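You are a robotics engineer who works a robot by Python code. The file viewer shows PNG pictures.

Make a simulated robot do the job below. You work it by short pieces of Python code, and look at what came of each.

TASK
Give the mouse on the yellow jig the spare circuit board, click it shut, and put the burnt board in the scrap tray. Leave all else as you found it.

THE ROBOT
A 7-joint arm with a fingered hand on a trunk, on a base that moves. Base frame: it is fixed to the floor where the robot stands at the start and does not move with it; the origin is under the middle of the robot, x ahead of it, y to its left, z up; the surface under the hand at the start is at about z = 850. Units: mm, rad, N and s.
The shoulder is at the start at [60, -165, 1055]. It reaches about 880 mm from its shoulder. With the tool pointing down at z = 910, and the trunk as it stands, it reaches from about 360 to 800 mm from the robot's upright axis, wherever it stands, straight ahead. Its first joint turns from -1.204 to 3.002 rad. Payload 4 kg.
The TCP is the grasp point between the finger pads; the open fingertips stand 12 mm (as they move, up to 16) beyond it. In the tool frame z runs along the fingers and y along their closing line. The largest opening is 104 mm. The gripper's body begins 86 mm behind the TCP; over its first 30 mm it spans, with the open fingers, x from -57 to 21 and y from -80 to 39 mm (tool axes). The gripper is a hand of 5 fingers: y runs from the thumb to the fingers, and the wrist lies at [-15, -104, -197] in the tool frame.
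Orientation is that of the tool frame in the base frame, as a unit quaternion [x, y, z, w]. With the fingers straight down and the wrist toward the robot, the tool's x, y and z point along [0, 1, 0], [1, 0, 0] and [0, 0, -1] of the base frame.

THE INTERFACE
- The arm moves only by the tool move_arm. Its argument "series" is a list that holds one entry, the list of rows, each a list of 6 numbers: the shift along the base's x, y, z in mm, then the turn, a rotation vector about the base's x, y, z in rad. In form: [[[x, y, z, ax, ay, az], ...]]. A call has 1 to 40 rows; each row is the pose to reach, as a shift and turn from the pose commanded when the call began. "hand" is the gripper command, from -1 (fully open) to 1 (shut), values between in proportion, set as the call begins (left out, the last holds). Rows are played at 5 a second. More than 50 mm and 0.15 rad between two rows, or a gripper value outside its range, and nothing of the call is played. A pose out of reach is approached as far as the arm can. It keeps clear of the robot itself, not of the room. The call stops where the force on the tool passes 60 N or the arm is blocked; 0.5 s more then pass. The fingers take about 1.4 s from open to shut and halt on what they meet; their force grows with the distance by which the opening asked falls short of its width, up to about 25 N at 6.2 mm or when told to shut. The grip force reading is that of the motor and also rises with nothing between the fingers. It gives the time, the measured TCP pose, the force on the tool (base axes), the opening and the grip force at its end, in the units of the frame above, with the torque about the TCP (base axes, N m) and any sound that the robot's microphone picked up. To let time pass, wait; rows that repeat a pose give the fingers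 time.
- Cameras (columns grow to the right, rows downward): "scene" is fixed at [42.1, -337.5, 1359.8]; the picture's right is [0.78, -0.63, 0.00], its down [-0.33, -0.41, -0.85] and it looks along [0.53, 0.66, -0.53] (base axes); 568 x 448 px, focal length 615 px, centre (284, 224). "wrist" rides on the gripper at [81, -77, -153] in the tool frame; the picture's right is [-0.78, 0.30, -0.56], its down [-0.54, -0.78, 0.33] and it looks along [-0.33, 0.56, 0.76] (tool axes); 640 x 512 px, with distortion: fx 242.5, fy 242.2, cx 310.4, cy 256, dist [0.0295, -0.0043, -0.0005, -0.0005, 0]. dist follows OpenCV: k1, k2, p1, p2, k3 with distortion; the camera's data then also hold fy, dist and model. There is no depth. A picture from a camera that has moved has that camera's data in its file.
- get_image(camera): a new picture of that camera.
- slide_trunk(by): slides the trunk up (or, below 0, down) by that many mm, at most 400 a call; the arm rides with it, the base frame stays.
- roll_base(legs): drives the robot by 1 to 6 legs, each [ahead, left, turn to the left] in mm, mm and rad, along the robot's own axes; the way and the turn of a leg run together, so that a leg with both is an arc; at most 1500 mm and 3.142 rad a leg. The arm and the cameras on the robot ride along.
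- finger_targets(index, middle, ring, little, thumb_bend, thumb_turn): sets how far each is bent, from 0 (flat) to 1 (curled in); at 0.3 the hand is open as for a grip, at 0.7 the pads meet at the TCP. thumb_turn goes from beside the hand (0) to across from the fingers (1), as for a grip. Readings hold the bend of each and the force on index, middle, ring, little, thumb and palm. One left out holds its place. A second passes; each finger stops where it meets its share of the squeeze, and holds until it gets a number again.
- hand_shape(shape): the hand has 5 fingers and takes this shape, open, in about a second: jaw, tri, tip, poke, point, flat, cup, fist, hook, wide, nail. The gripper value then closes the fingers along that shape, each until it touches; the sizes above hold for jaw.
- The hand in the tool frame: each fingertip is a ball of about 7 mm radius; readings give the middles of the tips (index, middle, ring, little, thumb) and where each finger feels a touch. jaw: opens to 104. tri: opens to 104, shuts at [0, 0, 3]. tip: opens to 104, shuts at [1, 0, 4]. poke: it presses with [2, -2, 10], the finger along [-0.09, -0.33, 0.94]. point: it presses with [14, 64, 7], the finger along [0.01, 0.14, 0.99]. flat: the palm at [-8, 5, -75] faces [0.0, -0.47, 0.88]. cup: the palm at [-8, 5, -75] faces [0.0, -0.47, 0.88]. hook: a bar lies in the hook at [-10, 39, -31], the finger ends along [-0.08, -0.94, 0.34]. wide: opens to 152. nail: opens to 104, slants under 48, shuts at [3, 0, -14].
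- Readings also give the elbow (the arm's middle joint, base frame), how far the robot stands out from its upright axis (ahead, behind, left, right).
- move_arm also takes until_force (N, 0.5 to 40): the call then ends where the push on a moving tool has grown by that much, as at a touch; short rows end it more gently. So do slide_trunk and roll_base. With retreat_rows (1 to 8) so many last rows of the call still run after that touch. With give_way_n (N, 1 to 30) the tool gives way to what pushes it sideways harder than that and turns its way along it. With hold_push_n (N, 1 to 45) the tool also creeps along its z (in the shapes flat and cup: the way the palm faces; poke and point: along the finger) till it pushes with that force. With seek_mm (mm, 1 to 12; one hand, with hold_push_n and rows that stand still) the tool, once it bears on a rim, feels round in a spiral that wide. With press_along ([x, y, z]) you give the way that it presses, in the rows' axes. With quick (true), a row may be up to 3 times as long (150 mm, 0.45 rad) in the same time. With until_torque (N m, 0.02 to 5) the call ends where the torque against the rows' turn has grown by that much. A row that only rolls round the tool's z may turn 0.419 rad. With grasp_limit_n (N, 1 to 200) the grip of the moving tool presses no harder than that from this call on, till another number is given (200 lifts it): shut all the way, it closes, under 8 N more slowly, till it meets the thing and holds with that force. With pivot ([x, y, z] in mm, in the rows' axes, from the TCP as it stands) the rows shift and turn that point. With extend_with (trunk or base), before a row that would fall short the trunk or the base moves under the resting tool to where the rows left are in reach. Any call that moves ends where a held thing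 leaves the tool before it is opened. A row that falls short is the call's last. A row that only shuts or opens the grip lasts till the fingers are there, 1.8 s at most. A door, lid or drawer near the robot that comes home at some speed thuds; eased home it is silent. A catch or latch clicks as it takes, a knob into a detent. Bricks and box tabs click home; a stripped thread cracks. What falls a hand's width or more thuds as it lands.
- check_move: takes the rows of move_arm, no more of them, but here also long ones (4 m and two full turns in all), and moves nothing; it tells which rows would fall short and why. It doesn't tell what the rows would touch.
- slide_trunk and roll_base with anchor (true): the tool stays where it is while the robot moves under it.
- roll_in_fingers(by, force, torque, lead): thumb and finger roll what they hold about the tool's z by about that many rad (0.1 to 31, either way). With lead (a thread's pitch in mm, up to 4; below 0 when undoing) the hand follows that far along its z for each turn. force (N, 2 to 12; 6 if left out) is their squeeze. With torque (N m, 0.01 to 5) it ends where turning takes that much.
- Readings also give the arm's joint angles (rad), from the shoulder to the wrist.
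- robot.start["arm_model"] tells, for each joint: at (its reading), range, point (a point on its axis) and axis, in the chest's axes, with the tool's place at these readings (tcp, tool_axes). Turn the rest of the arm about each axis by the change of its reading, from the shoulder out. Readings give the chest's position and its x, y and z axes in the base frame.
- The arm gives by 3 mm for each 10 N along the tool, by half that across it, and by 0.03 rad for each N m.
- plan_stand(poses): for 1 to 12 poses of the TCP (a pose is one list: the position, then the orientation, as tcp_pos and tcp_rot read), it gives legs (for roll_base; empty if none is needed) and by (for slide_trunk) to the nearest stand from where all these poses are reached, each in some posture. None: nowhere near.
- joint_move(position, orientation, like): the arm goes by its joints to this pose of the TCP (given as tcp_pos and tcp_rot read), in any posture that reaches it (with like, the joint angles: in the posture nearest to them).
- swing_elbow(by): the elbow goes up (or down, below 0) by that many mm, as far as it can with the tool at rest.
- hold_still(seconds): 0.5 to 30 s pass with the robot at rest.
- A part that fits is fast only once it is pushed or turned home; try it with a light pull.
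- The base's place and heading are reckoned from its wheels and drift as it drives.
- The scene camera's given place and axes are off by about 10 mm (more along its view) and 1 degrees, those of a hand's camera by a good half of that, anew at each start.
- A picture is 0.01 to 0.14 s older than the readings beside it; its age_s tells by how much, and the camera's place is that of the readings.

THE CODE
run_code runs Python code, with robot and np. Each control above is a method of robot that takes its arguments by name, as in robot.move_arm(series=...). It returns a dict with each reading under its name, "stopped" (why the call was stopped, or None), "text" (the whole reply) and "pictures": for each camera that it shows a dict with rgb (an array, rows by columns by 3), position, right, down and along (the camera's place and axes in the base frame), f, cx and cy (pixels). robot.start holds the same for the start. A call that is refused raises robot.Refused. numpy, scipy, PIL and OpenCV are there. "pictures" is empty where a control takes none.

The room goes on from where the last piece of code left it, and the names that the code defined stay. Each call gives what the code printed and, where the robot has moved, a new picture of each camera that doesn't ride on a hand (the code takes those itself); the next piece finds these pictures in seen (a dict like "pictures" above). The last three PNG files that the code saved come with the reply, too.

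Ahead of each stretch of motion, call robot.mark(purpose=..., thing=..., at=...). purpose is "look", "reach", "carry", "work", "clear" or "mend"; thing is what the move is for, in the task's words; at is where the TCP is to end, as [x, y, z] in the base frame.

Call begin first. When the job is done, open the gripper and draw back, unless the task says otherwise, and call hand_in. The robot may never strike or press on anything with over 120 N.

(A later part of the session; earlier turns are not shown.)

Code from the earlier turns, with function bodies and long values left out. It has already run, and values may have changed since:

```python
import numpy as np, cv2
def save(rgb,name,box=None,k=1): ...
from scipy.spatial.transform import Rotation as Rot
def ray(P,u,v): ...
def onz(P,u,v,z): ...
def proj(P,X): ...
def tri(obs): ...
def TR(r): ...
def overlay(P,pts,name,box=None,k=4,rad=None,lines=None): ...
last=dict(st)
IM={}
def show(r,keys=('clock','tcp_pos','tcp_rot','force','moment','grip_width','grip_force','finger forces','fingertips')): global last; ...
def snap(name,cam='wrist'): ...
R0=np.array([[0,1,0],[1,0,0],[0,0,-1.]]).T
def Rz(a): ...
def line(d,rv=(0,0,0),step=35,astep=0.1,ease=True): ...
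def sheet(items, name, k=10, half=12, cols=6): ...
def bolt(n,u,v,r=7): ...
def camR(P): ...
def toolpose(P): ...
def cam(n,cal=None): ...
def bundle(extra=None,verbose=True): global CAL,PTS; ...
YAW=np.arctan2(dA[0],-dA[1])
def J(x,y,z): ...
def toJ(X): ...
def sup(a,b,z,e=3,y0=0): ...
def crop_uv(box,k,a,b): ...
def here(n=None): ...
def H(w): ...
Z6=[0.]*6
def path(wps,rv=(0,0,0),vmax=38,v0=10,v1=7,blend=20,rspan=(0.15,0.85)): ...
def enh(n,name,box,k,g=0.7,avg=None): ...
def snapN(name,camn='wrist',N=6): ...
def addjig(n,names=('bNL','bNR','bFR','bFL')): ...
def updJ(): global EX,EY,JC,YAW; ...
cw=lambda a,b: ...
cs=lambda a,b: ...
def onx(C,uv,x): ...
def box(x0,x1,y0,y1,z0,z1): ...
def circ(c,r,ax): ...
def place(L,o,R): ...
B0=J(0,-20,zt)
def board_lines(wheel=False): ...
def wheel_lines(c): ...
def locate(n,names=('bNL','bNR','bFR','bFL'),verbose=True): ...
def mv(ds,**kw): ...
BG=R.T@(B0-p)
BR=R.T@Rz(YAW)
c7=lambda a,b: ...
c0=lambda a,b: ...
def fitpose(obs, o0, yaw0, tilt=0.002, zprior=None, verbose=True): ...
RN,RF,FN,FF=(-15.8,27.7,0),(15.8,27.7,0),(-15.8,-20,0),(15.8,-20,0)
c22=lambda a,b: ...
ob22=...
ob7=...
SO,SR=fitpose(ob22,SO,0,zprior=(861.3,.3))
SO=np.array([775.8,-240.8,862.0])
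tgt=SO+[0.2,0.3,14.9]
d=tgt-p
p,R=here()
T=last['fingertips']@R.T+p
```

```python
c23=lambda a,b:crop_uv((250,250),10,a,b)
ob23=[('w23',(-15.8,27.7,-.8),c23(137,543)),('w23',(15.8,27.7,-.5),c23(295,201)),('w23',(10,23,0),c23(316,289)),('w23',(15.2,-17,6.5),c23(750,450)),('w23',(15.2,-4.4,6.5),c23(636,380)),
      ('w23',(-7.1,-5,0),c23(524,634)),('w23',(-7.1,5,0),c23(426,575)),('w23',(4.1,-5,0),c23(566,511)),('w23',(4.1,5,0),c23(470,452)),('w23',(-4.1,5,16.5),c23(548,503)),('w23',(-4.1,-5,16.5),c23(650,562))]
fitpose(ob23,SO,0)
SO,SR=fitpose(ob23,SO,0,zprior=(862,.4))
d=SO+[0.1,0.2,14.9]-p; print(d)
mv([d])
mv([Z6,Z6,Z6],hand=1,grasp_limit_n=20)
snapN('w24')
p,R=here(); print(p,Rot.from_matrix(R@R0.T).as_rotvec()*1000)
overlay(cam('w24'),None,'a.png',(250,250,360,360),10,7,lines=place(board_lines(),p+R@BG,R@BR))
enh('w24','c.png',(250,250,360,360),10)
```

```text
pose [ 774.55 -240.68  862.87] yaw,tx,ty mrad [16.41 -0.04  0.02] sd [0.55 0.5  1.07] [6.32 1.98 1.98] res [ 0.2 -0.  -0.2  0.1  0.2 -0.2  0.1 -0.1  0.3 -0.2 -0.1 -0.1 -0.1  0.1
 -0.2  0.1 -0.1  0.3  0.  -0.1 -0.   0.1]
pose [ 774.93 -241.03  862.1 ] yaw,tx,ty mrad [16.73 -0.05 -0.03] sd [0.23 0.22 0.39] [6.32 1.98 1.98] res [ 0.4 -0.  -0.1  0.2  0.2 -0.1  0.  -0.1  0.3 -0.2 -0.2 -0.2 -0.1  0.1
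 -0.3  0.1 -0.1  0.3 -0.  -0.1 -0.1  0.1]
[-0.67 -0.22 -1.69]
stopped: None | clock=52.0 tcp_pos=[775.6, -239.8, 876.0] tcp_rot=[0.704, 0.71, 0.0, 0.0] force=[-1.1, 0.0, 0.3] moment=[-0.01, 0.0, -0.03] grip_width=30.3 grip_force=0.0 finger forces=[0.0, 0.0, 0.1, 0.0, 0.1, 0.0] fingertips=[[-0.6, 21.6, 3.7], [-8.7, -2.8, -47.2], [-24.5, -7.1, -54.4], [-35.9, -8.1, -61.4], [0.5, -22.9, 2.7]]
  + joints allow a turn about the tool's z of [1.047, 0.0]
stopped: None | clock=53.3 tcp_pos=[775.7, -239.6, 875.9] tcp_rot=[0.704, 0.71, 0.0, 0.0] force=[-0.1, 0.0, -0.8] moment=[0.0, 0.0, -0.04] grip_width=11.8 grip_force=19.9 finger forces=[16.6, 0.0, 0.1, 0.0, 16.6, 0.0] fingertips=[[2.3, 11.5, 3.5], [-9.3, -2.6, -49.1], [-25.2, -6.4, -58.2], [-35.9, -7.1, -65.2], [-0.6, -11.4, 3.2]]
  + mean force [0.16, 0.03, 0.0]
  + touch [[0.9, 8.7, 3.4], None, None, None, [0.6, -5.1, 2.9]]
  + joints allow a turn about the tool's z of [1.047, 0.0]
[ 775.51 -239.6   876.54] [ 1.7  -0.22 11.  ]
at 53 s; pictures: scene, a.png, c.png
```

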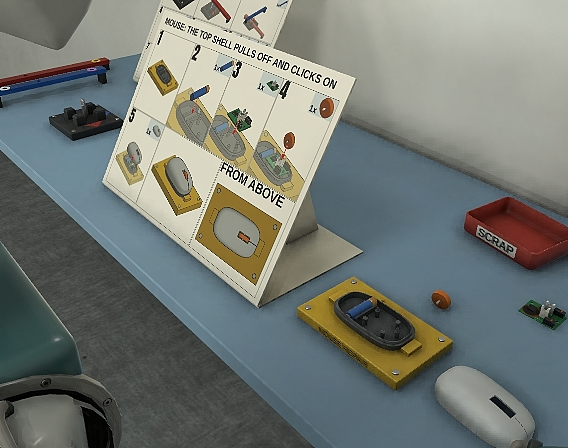

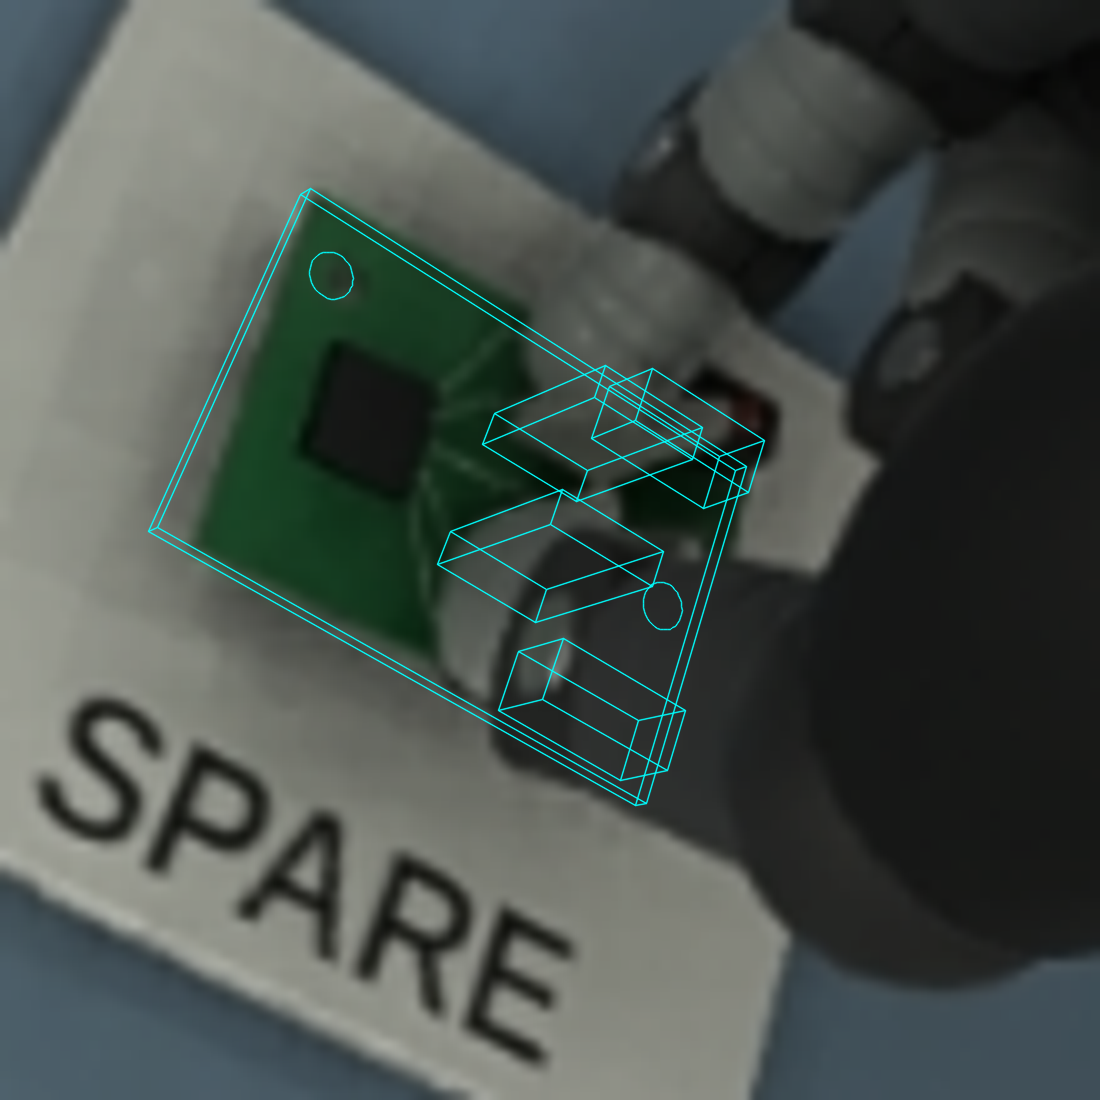

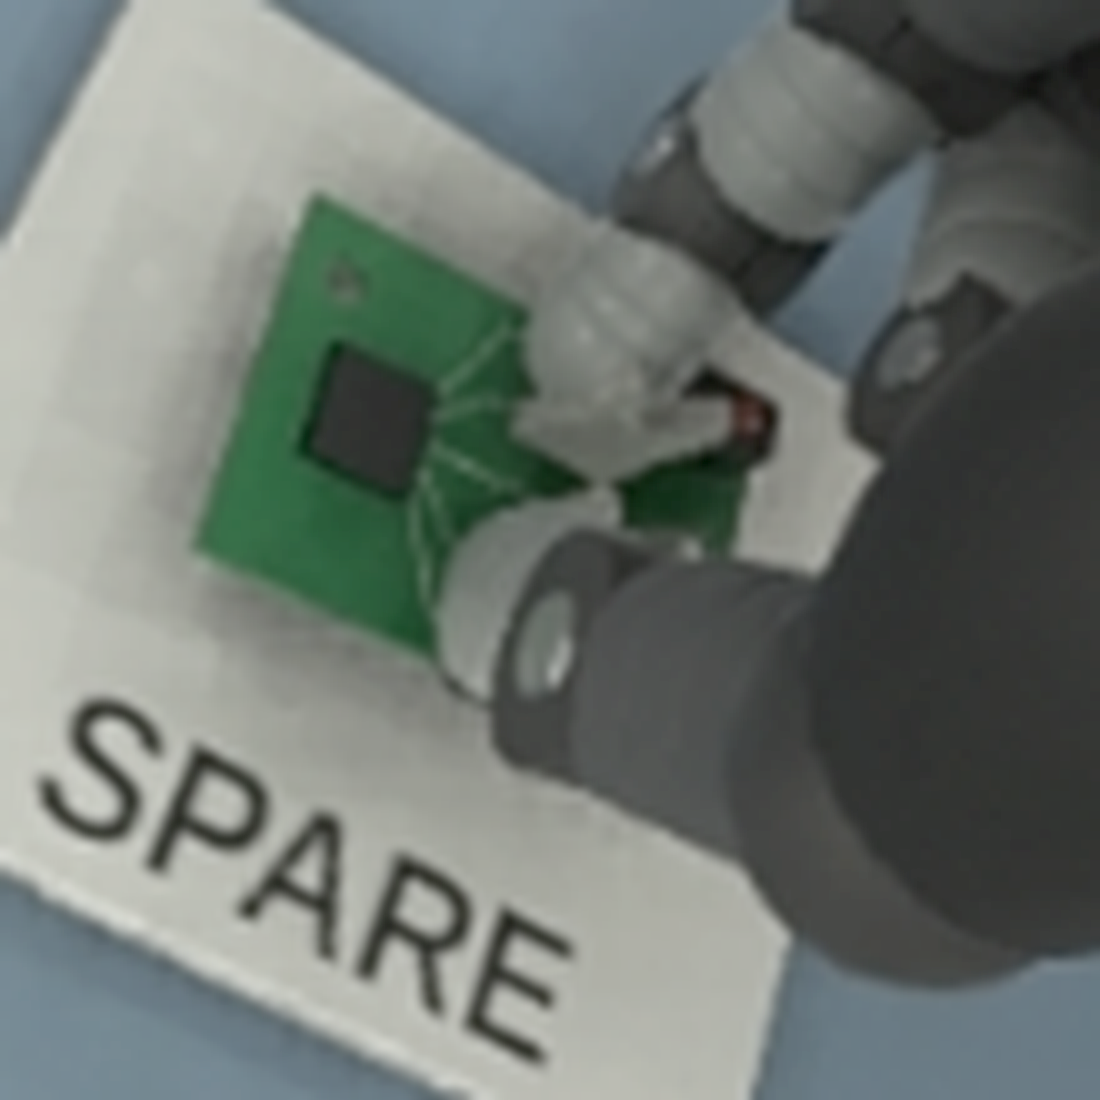

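```python
robot.mark(purpose="carry",thing="the spare board",at=J(0,-20,892).tolist())
ob24=[('w24',(-15.8,27.7,-.8),c23(192,549)),('w24',(15.8,27.7,-.5),c23(317,189)),('w24',(10,23,0),c23(347,281)),('w24',(15.2,-17,6.5),c23(781,408)),
      ('w24',(4.1,-5,0),c23(602,482)),('w24',(4.1,5,0),c23(508,432)),('w24',(-4.1,5,16.5),c23(598,484))]
o,Rb=fitpose(ob24,SO,0.1,tilt=.03,zprior=(862,.5))
mv([[0,0,z] for z in (1.5,4,9,17,28)],until_force=8)
snapN('w25')
p,R=here(); print(p,Rot.from_matrix(R@R0.T).as_rotvec()*1000)
C=cam('w24'); BG2=C['R'].T@(o-C['p']); BR2=C['R'].T@Rb
overlay(cam('w25'),None,'a.png',(250,250,360,360),10,7,lines=place(board_lines(),p+R@BG2,R@BR2))
enh('w25','c.png',(250,250,360,360),10)
```

```text
pose [ 777.59 -241.79  862.07] yaw,tx,ty mrad [98.98 11.89 -4.23] sd [0.31 0.28 0.48] [ 7.82 14.31 14.1 ] res [ 0.1 -0.   0.   0.4  0.1 -0.3  0.1 -0.1 -0.  -0.  -0.1  0.1 -0.1 -0. ]
stopped: None | clock=55.1 tcp_pos=[773.2, -240.0, 904.1] tcp_rot=[0.704, 0.71, 0.0, 0.0] force=[0.3, -0.4, -0.1] moment=[0.0, 0.0, 0.02] grip_width=10.8 grip_force=19.5 finger forces=[18.7, 0.0, 0.1, 0.0, 18.5, 0.0] fingertips=[[1.5, 12.1, 2.9], [-8.0, -2.6, -58.9], [-24.0, -5.2, -65.0], [-37.0, -5.9, -69.7], [0.3, -10.6, 1.3]]
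  + touch [[0.2, 8.1, 2.8], None, None, None, [-1.4, -7.0, 3.7]]
  + joints allow a turn about the tool's z of [1.047, 0.0]
[ 773.78 -239.68  903.86] [1.9  1.55 9.87]
at 55 s; pictures: scene, a.png, c.png
```

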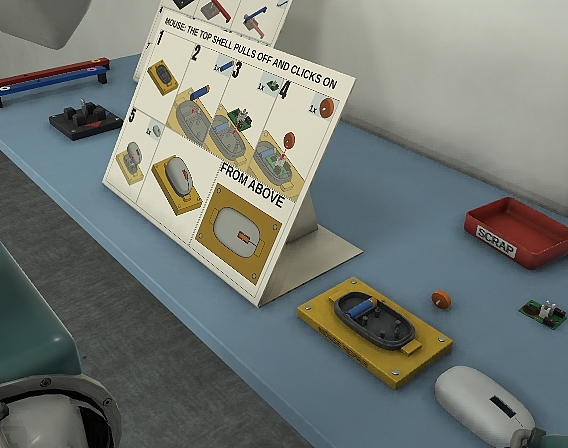

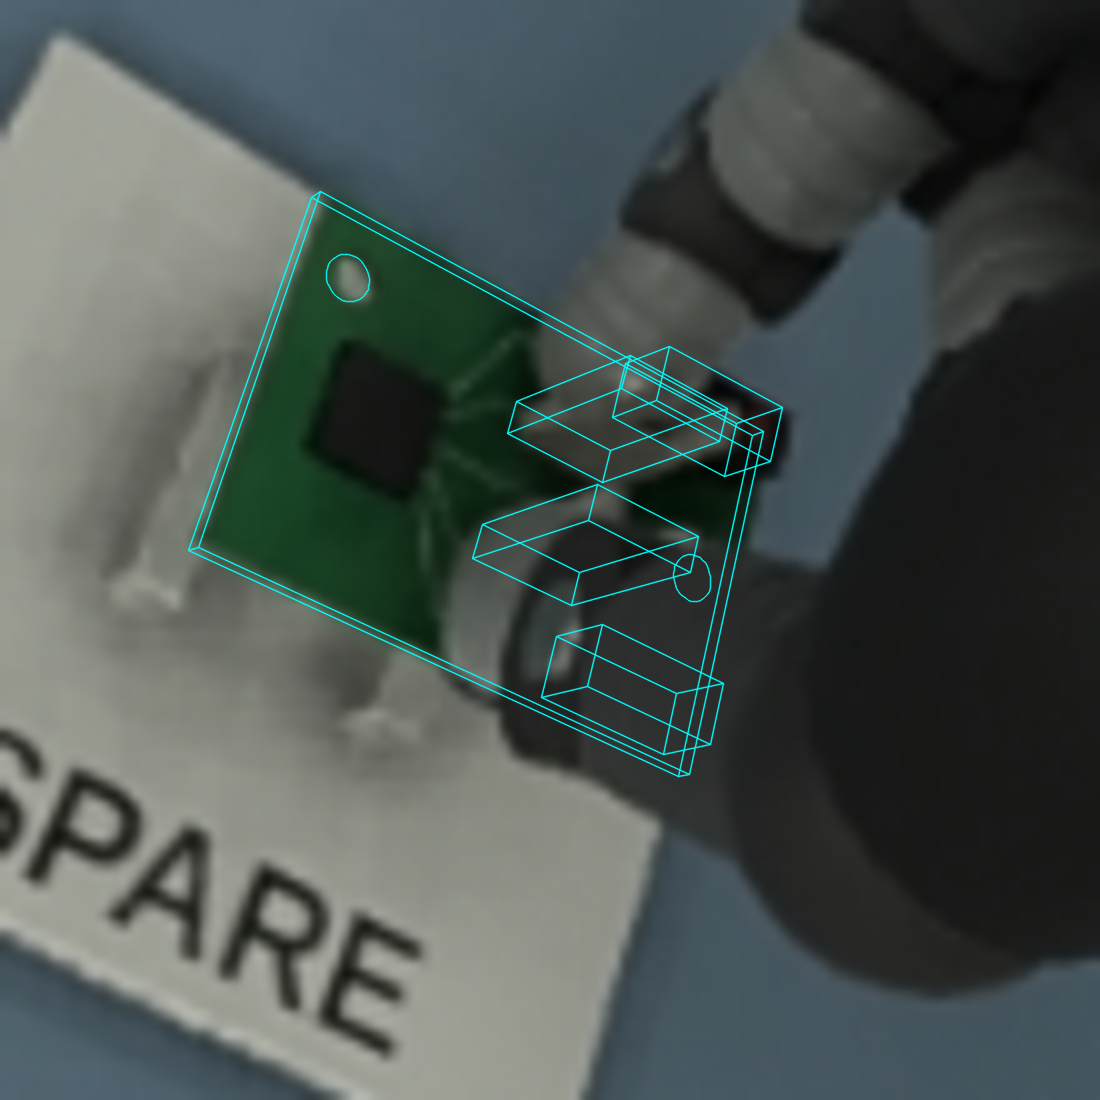

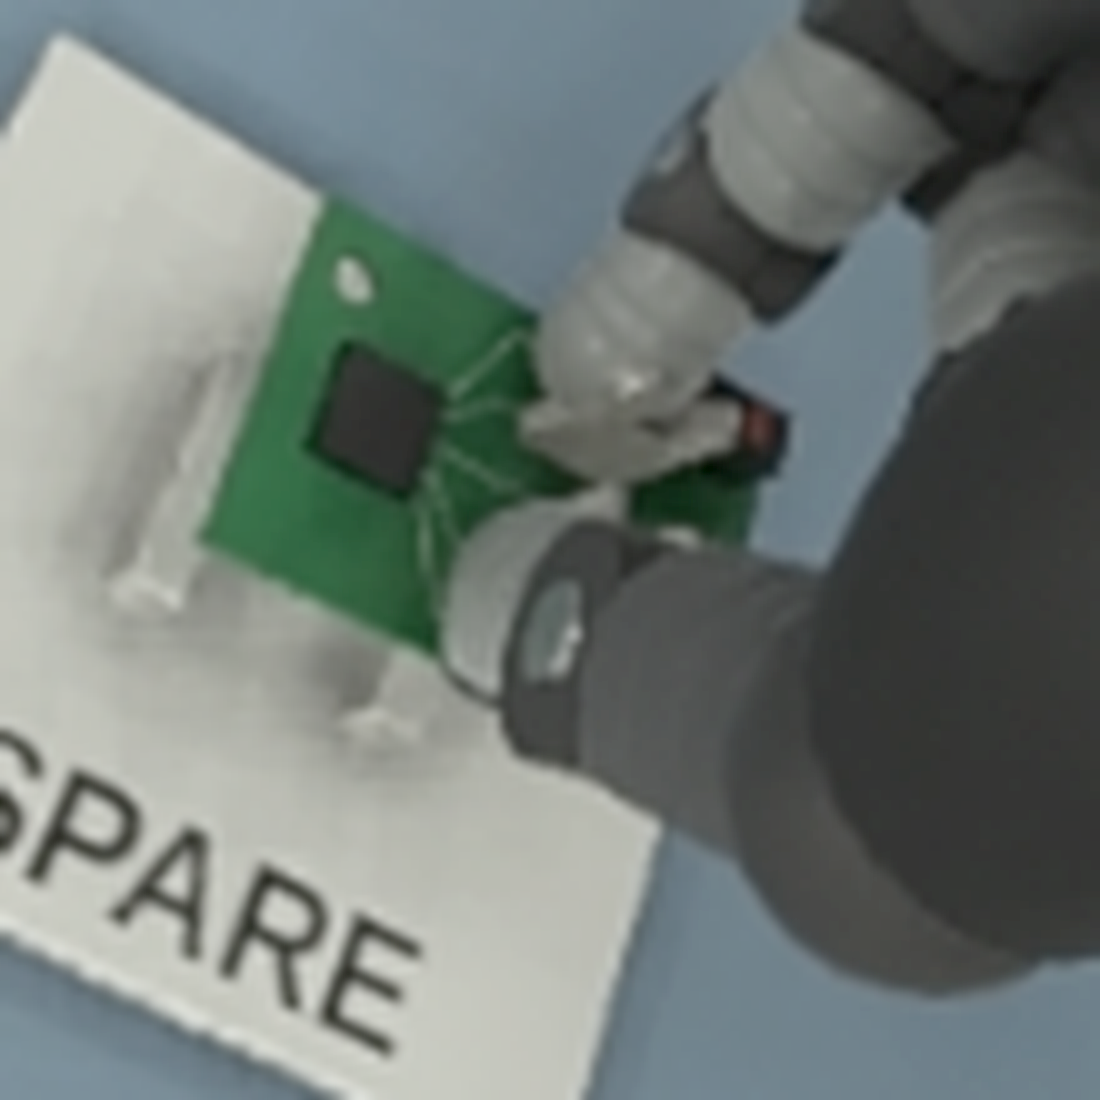

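```python
ob25=[('w25',(-15.8,27.7,-.8),c23(200,541)),('w25',(15.8,27.7,-.5),c23(331,194)),('w25',(10,23,-.8),c23(353,279)),('w25',(15.2,-17,6.5),c23(791,414)),
      ('w25',(4.1,-5,0),c23(612,484)),('w25',(4.1,5,0),c23(518,432)),('w25',(-4.1,5,16.5),c23(608,484))]
o,Rb=fitpose(ob25,p+R@BG2,0.1,tilt=.05,zprior=(p[2]-14.2,.7))
BG2=R.T@(o-p); BR2=R.T@Rb
dyaw=YAW-np.arctan2(Rb[1,0],Rb[0,0]); print(dyaw)
Rn=Rz(dyaw)@R
tgt=B0+[0,0,13]-Rn@BG2
d=tgt-p
show(robot.move_arm(series=[path([[-30,22,18],[d[0],d[1],22],d],rv=(0,0,dyaw),blend=25,vmax=38,v1=5)]))
snapN('w26');snapN('s26','scene')
p,R=locate('w26',('bNL','bFL'))
overlay(cam('w26'),None,'a.png',(250,250,360,360),10,7,lines=place(board_lines(),p+R@BG2,R@BR2))
enh('w26','b.png',(250,250,360,360),10,g=.55)
enh('s26','c.png',(345,275,425,350),14,g=.55)
```

```text
pose [ 776.01 -242.56  889.69] yaw,tx,ty mrad [78.48  8.14  1.17] sd [0.39 0.33 0.63] [ 8.31 15.26 15.69] res [ 0.2  0.1 -0.  -0.2  0.2 -0.   0.1 -0.1 -0.1  0.1 -0.1  0.2 -0.2 -0.1]
-0.05736199012359321
stopped: None | clock=58.4 tcp_pos=[475.4, 8.5, 905.4] tcp_rot=[0.724, 0.69, 0.001, 0.001] force=[0.0, 0.8, -0.7] moment=[-0.04, -0.01, 0.02] grip_width=10.8 grip_force=20.0 finger forces=[18.3, 0.0, 0.1, 0.1, 18.2, 0.0] fingertips=[[1.5, 12.1, 2.9], [-8.0, -2.6, -58.9], [-24.0, -5.2, -65.0], [-37.0, -5.9, -69.7], [0.3, -10.6, 1.3]]
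  + touch [[0.7, 7.9, 3.1], None, None, None, [0.1, -6.2, 3.8]]
  + joints allow a turn about the tool's z of [5.236, -1.047]
w26 corr [ 0.13 -0.25 -0.02] res px [-0.  -0.1  0.1  0.1] tcp in J [ -1.28 -13.59 905.56] rot [ -0.52  -5.58 -47.63]
at 58 s; pictures: scene, a.png, b.png, c.png
```

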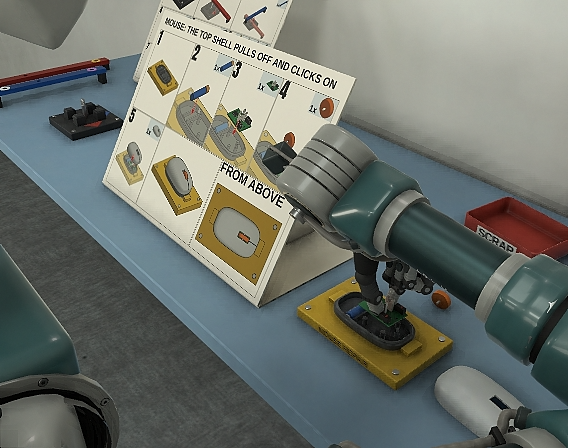

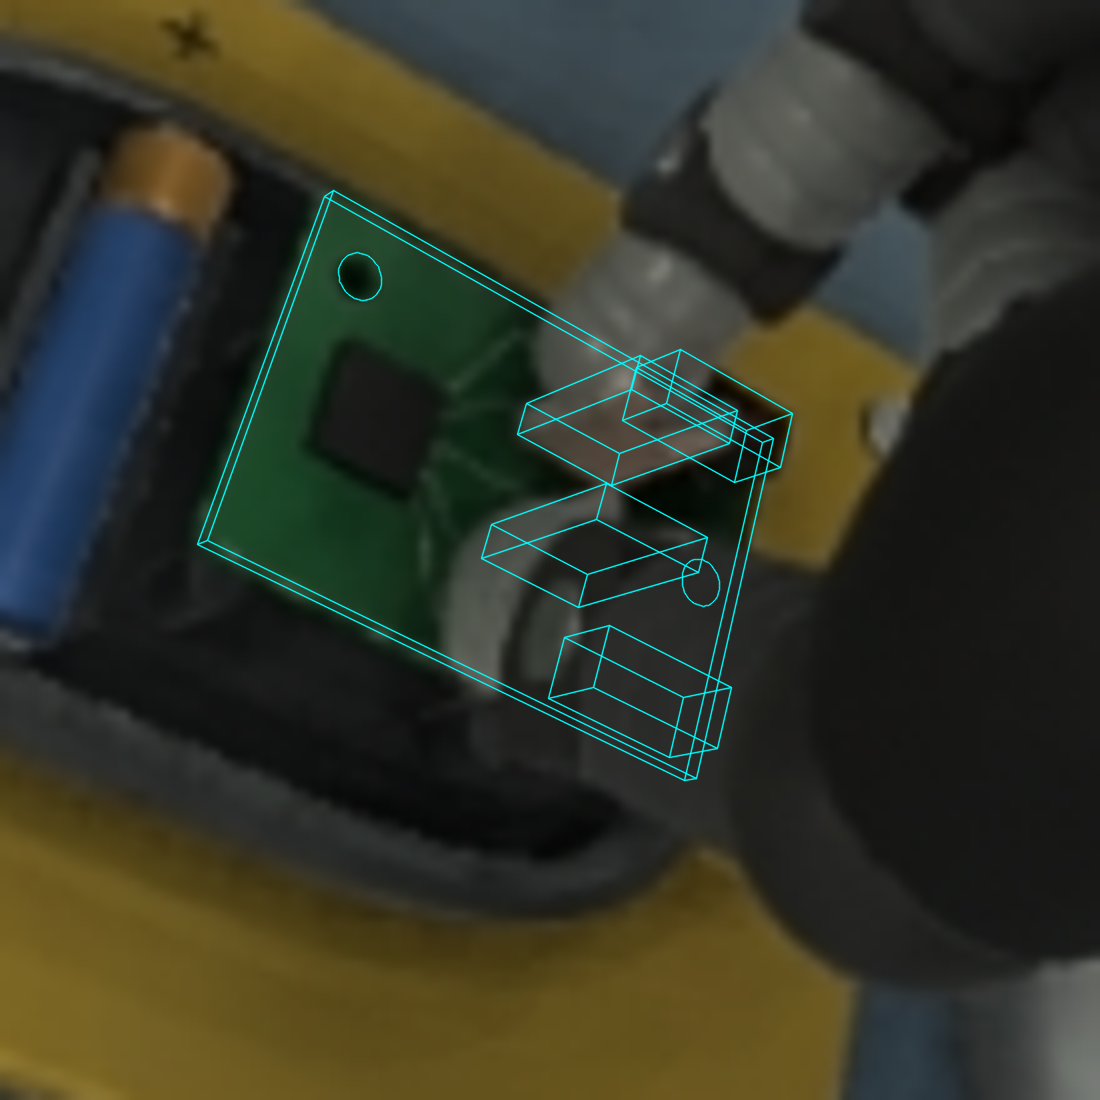

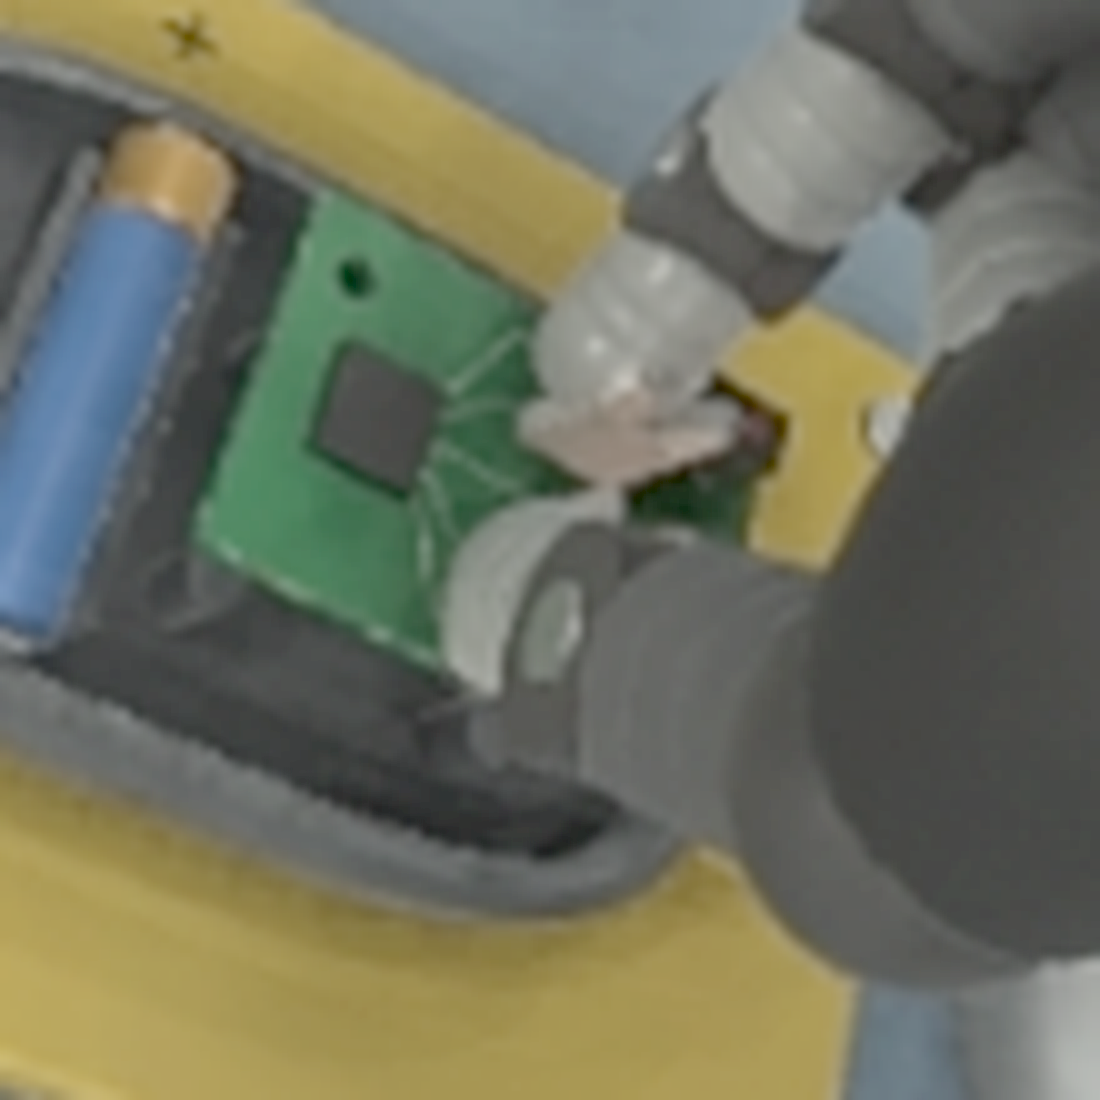

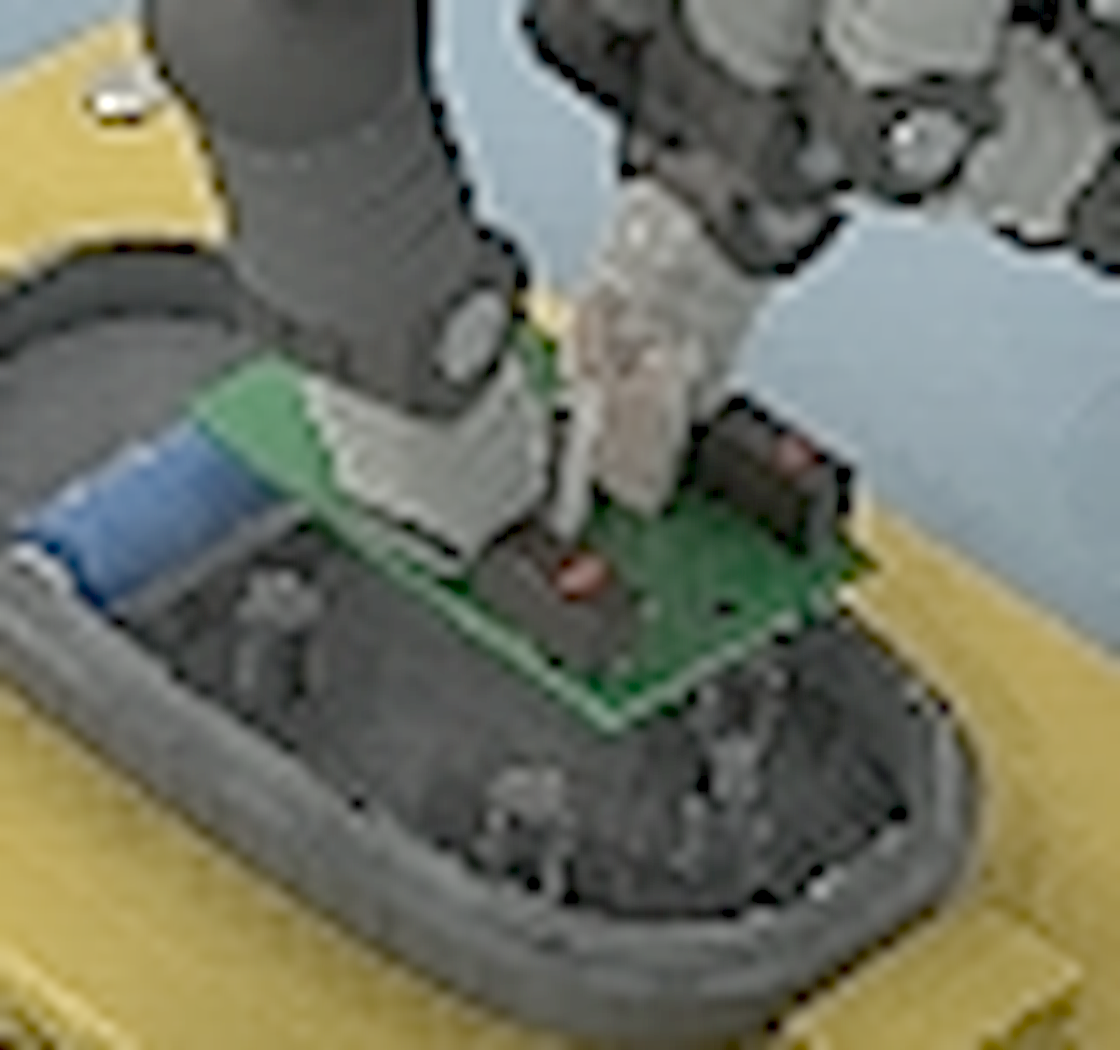

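```python
def redc(n,X,r=3.5):
    u,v=proj(cam(n),X)[0]; rgb=IM[n]['rgb'].astype(float)
    for _ in range(3):
        u0,v0=int(round(u)),int(round(v)); k=int(r+2); t=rgb[v0-k:v0+k+1,u0-k:u0+k+1]
        w=np.clip(t[...,0]-np.maximum(t[...,1],t[...,2])-6,0,None)*(t[...,1]<t[...,2]*1.35+6)
        yy,xx=np.mgrid[-k:k+1,-k:k+1]; w*=np.hypot(xx+u0-u,yy+v0-v)<r
        u,v=u0+(w*xx).sum()/w.sum(),v0+(w*yy).sum()/w.sum()
    return u,v
RED={}
for nm,sx in (('N',-1),('F',1)):
    X=B0+Rz(YAW)@np.array([12.5*sx,-13,7.5])
    ob=[(cam(n),*redc(n,X,r)) for n,r in (('s7',2.8),('s13',2.8),('w7',5),('w6',5),('w15',6),('w14',6))]
    Y,e=tri(ob); RED[nm]=Rz(-YAW)@(Y-B0); print(nm,RED[nm],e)
c26=lambda a,b:crop_uv((345,275),14,a,b)
def inhand_obs(n): return [(n,m,uv) for _,m,uv in ob25]
def fit_spare(wn,sn,extra=()):
    C=cam(wn); o=C['p']+C['R']@BG2; Rb=C['R']@BR2
    obs=inhand_obs(wn)+[(sn,RED[k],redc(sn,o+Rb@RED[k],2.8)) for k in 'NF']*2+list(extra)
    o,Rb=fitpose(obs,o,0.02,tilt=.06)
    print('board in J',toJ(o),'rot rel seat',Rot.from_matrix(Rb@Rz(YAW).T).as_rotvec()*1000,'rear hole',toJ(o+Rb@[10,23,0]),'front hole',toJ(o+Rb@[0,-16,0]))
    return o,Rb
o,Rb=fit_spare('w26','s26',[('s26',RN,c26(186,410)),('s26',FN,c26(612,712)),('s26',(0,-16,0),c26(722,607))])
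overlay(cam('w26'),None,'a.png',(250,250,360,360),10,7,lines=place(board_lines(),o,Rb))
PINS=[[J(0,-36,875.4),J(0,-36,881)],[J(10,3,875.4),J(10,3,881)]]
overlay(cam('s26'),None,'b.png',(345,275,425,350),14,7,lines=place(board_lines(),o,Rb)+PINS)
overlay(cam('s21'),None,'c.png',(345,285,425,350),14,7,lines=PINS)
```

```text
Traceback (most recent call last):
  File "code39", line 13, in <module>
    ob=[(cam(n),*redc(n,X,r)) for n,r in (('s7',2.8),('s13',2.8),('w7',5),('w6',5),('w15',6),('w14',6))]
                 ~~~~^^^^^^^
  File "code39", line 7, in redc
    yy,xx=np.mgrid[-k:k+1,-k:k+1]; w*=np.hypot(xx+u0-u,yy+v0-v)<r
                                   ^^^^^^^^^^^^^^^^^^^^^^^^^^^^^^
ValueError: operands could not be broadcast together with shapes (16,17) (17,17) (16,17)
at 58 s; pictures: none, as the robot has not moved
```

```python
RED={}
for nm,sx in (('N',-1),('F',1)):
    X=B0+Rz(YAW)@np.array([12.5*sx,-13,7.5])
    ob=[(cam(n),*redc(n,X,r)) for n,r in (('s7',2.8),('s13',2.8),('w7',5),('w6',5),('w14',6))]
    Y,e=tri(ob); RED[nm]=Rz(-YAW)@(Y-B0); print(nm,RED[nm],e)
c26=lambda a,b:crop_uv((345,275),14,a,b)
def inhand_obs(n): return [(n,m,uv) for _,m,uv in ob25]
def fit_spare(wn,sn,extra=()):
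    C=cam(wn); o=C['p']+C['R']@BG2; Rb=C['R']@BR2
    obs=inhand_obs(wn)+[(sn,RED[k],redc(sn,o+Rb@RED[k],2.8)) for k in 'NF']*2+list(extra)
    o,Rb=fitpose(obs,o,0.02,tilt=.06)
    print('board in J',toJ(o),'rot rel seat',Rot.from_matrix(Rb@Rz(YAW).T).as_rotvec()*1000,'rear hole',toJ(o+Rb@[10,23,0]),'front hole',toJ(o+Rb@[0,-16,0]))
    return o,Rb
o,Rb=fit_spare('w26','s26',[('s26',RN,c26(186,410)),('s26',FN,c26(612,712)),('s26',(0,-16,0),c26(722,607))])
overlay(cam('w26'),None,'a.png',(250,250,360,360),10,7,lines=place(board_lines(),o,Rb))
PINS=[[J(0,-36,875.4),J(0,-36,881)],[J(10,3,875.4),J(10,3,881)]]
overlay(cam('s26'),None,'b.png',(345,275,425,350),14,7,lines=place(board_lines(),o,Rb)+PINS)
IM['s21g']=dict(IM['s21'],rgb=((IM['s21']['rgb']/255.)**.5*255).astype(np.uint8))
overlay(cam('s21g'),None,'c.png',(345,285,425,350),14,7,lines=PINS)
```

```text
N [-12.62 -12.96   7.62] [0.1, 0.1, 0.1, 0.2, 0.3]
F [ 12.87 -12.71   7.47] [0.1, 0.2, 0.2, 0.1, 0.2]
pose [477.65   6.16 892.55] yaw,tx,ty mrad [8.54 9.43 9.48] sd [0.21 0.17 0.25] [ 8.44 11.21 13.  ] res [-0.1 -0.1 -0.1 -0.3  0.1 -0.1  0.1  0.5 -0.2  0.5 -0.2  0.5 -0.1 -0.1
  0.5  0.   0.2 -0.4  0.5  0.   0.2 -0.4 -0.1 -0.1  0.3  0.2 -0.7 -0.1]
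board in J [ -0.07 -16.05 892.55] rot rel seat [  9.37   9.54 -12.59] rear hole [ 10.22   6.83 892.67] front hole [ -0.27 -32.04 892.4 ]
at 58 s; pictures: a.png, b.png, c.png
```

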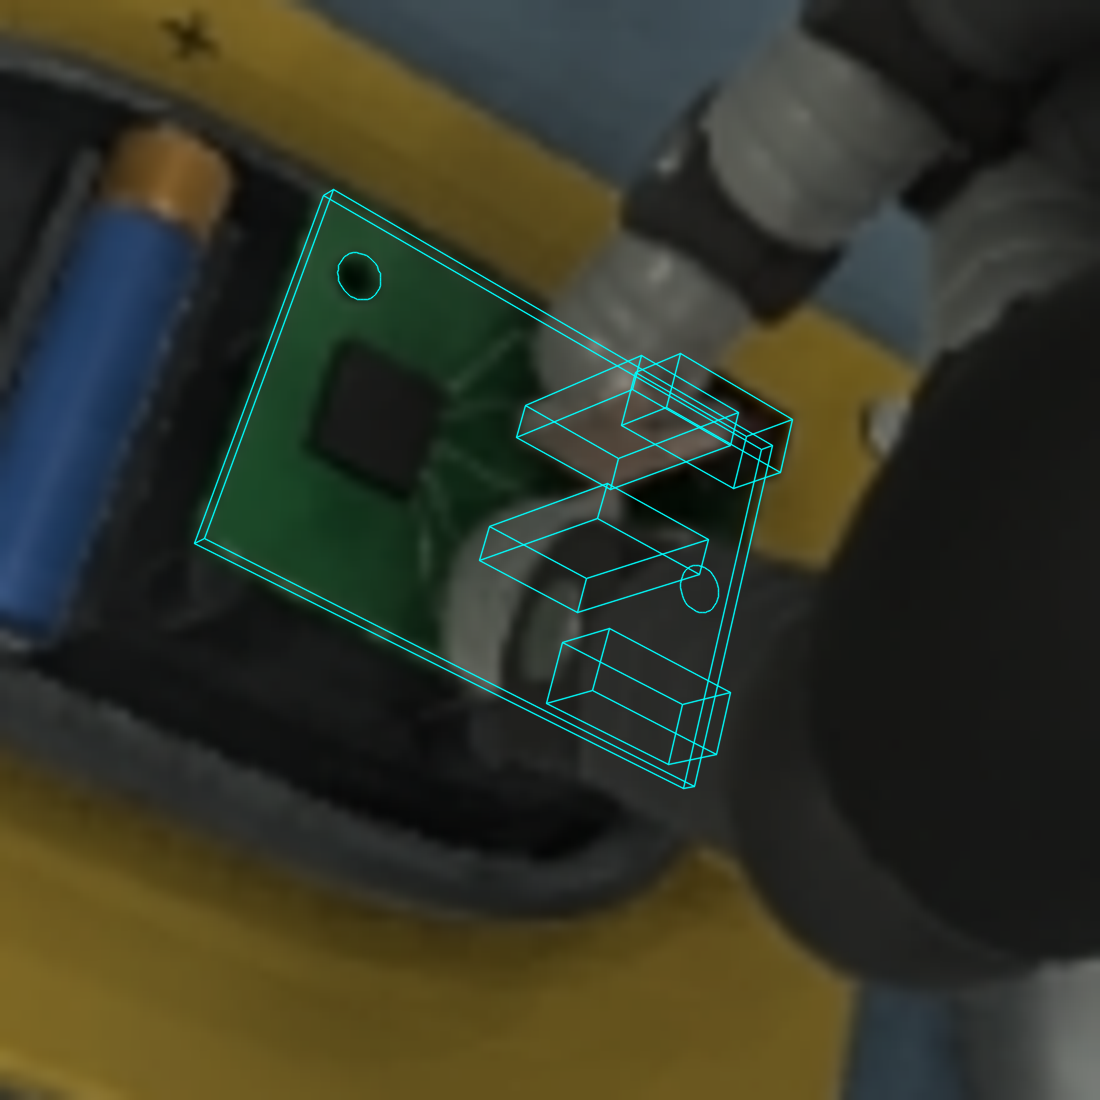

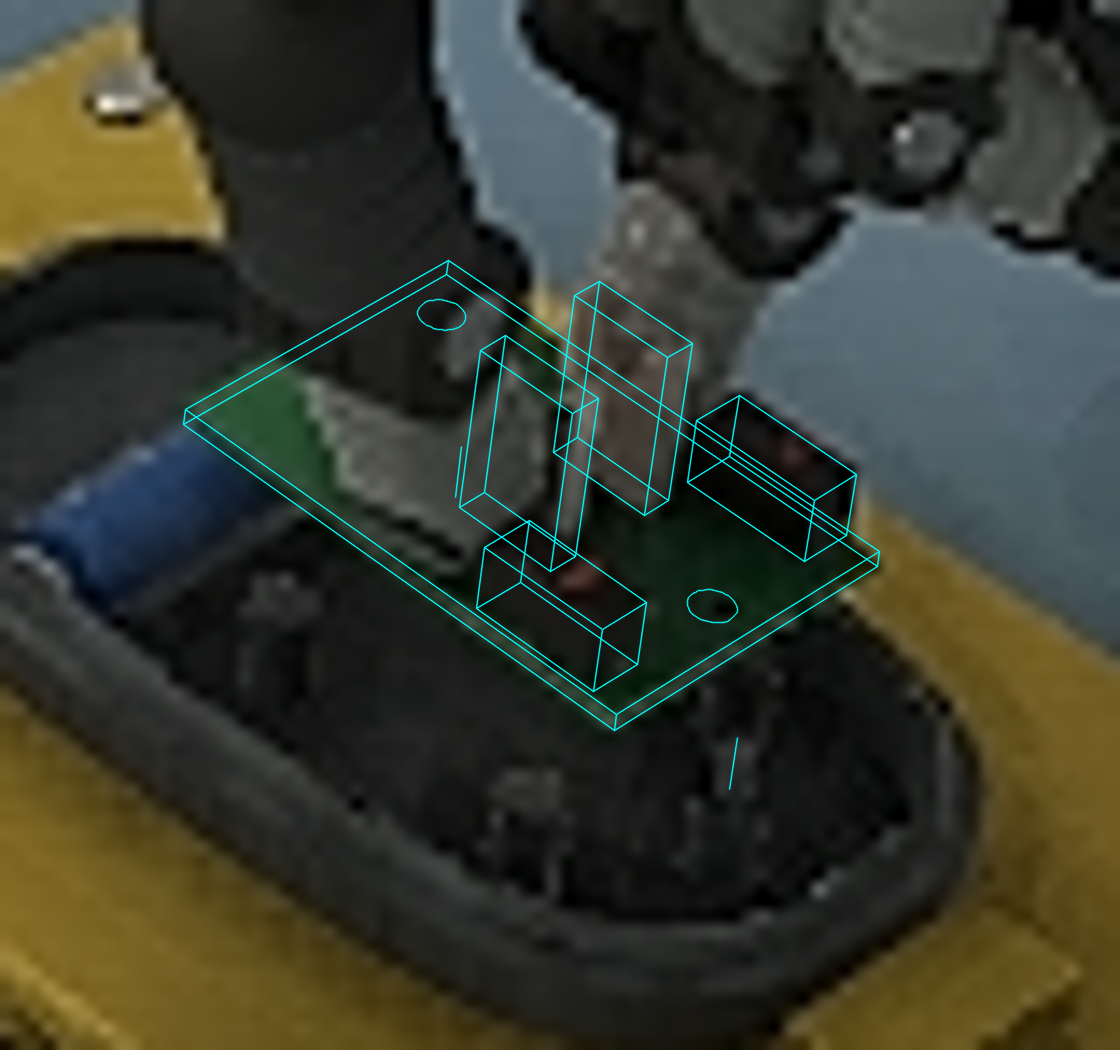

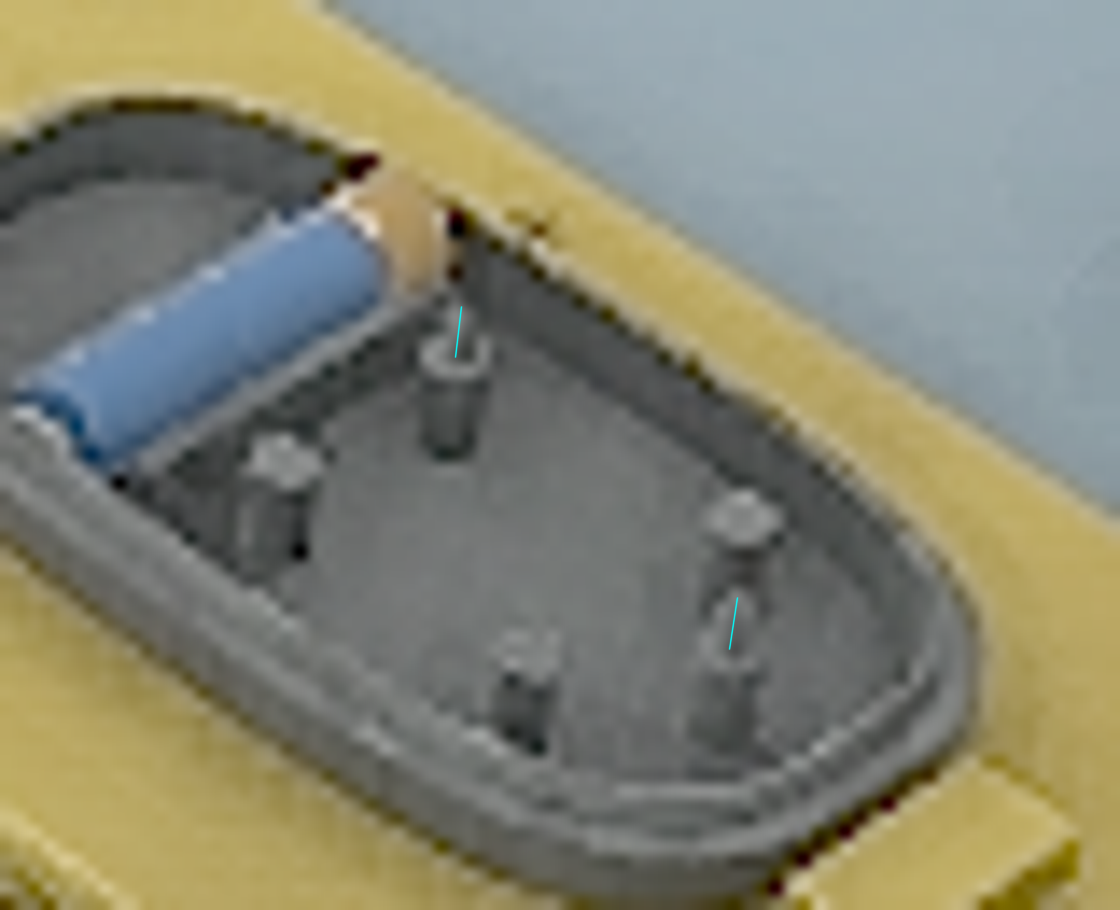

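```python
BG2=R.T@(o-p); BR2=R.T@Rb
d=J(0,-20,884.6)-o; rv=np.array([-0.004,-0.003,0.010])
mv([np.r_[d*[.6,.6,.3],rv*.6],np.r_[d*[1,1,.7],rv],np.r_[d,rv]])
snapN('w27');snapN('s27','scene')
p,R=locate('w27',('bNL','bFL'))
print('from tool',toJ(p+R@BG2))
o,Rb=fit_spare('w27','s27')
overlay(cam('w27'),None,'a.png',(250,250,360,360),10,7,lines=place(board_lines(),o,Rb)+PINS)
IM['g']=dict(IM['s27'],rgb=((IM['s27']['rgb']/255.)**.55*255).astype(np.uint8))
overlay(cam('g'),None,'b.png',(345,275,425,350),14,7,lines=place(board_lines(),o,Rb)+PINS)
```

```text
stopped: None | clock=59.5 tcp_pos=[476.5, 3.2, 896.8] tcp_rot=[0.721, 0.693, 0.001, -0.001] force=[0.5, 0.5, 1.2] moment=[-0.02, 0.01, -0.01] grip_width=10.8 grip_force=20.3 finger forces=[18.2, 0.1, 0.0, 0.1, 18.1, 0.1] fingertips=[[1.5, 12.1, 2.9], [-8.0, -2.6, -58.9], [-24.0, -5.2, -65.0], [-37.0, -5.9, -69.7], [0.3, -10.6, 1.3]]
  + touch [[0.3, 8.1, 3.0], None, None, None, [-0.5, -6.5, 3.1]]
  + joints allow a turn about the tool's z of [5.236, -1.047]
w27 corr [-0.09 -0.1   0.02] res px [-0.  -0.   0.1  0. ] tcp in J [ -1.3  -19.51 896.82] rot [  2.35  -1.18 -40.25]
from tool [ -0.13 -21.91 883.8 ]
pose [477.62   0.52 884.13] yaw,tx,ty mrad [22.06 20.7   6.78] sd [0.25 0.22 0.32] [ 7.94 14.39 13.17] res [-0.1  0.1 -0.1 -0.5  0.1 -0.2  0.1  0.3 -0.2  0.4 -0.3  0.4 -0.   0.
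  0.3 -0.1  0.3 -0.2  0.3 -0.1  0.3 -0.2]
board in J [ -0.22 -21.68 884.13] rot rel seat [20.71  6.77  0.93] rear hole [  9.76   1.32 884.54] front hole [ -0.21 -37.68 883.79]
at 59 s; pictures: scene, a.png, b.png
```

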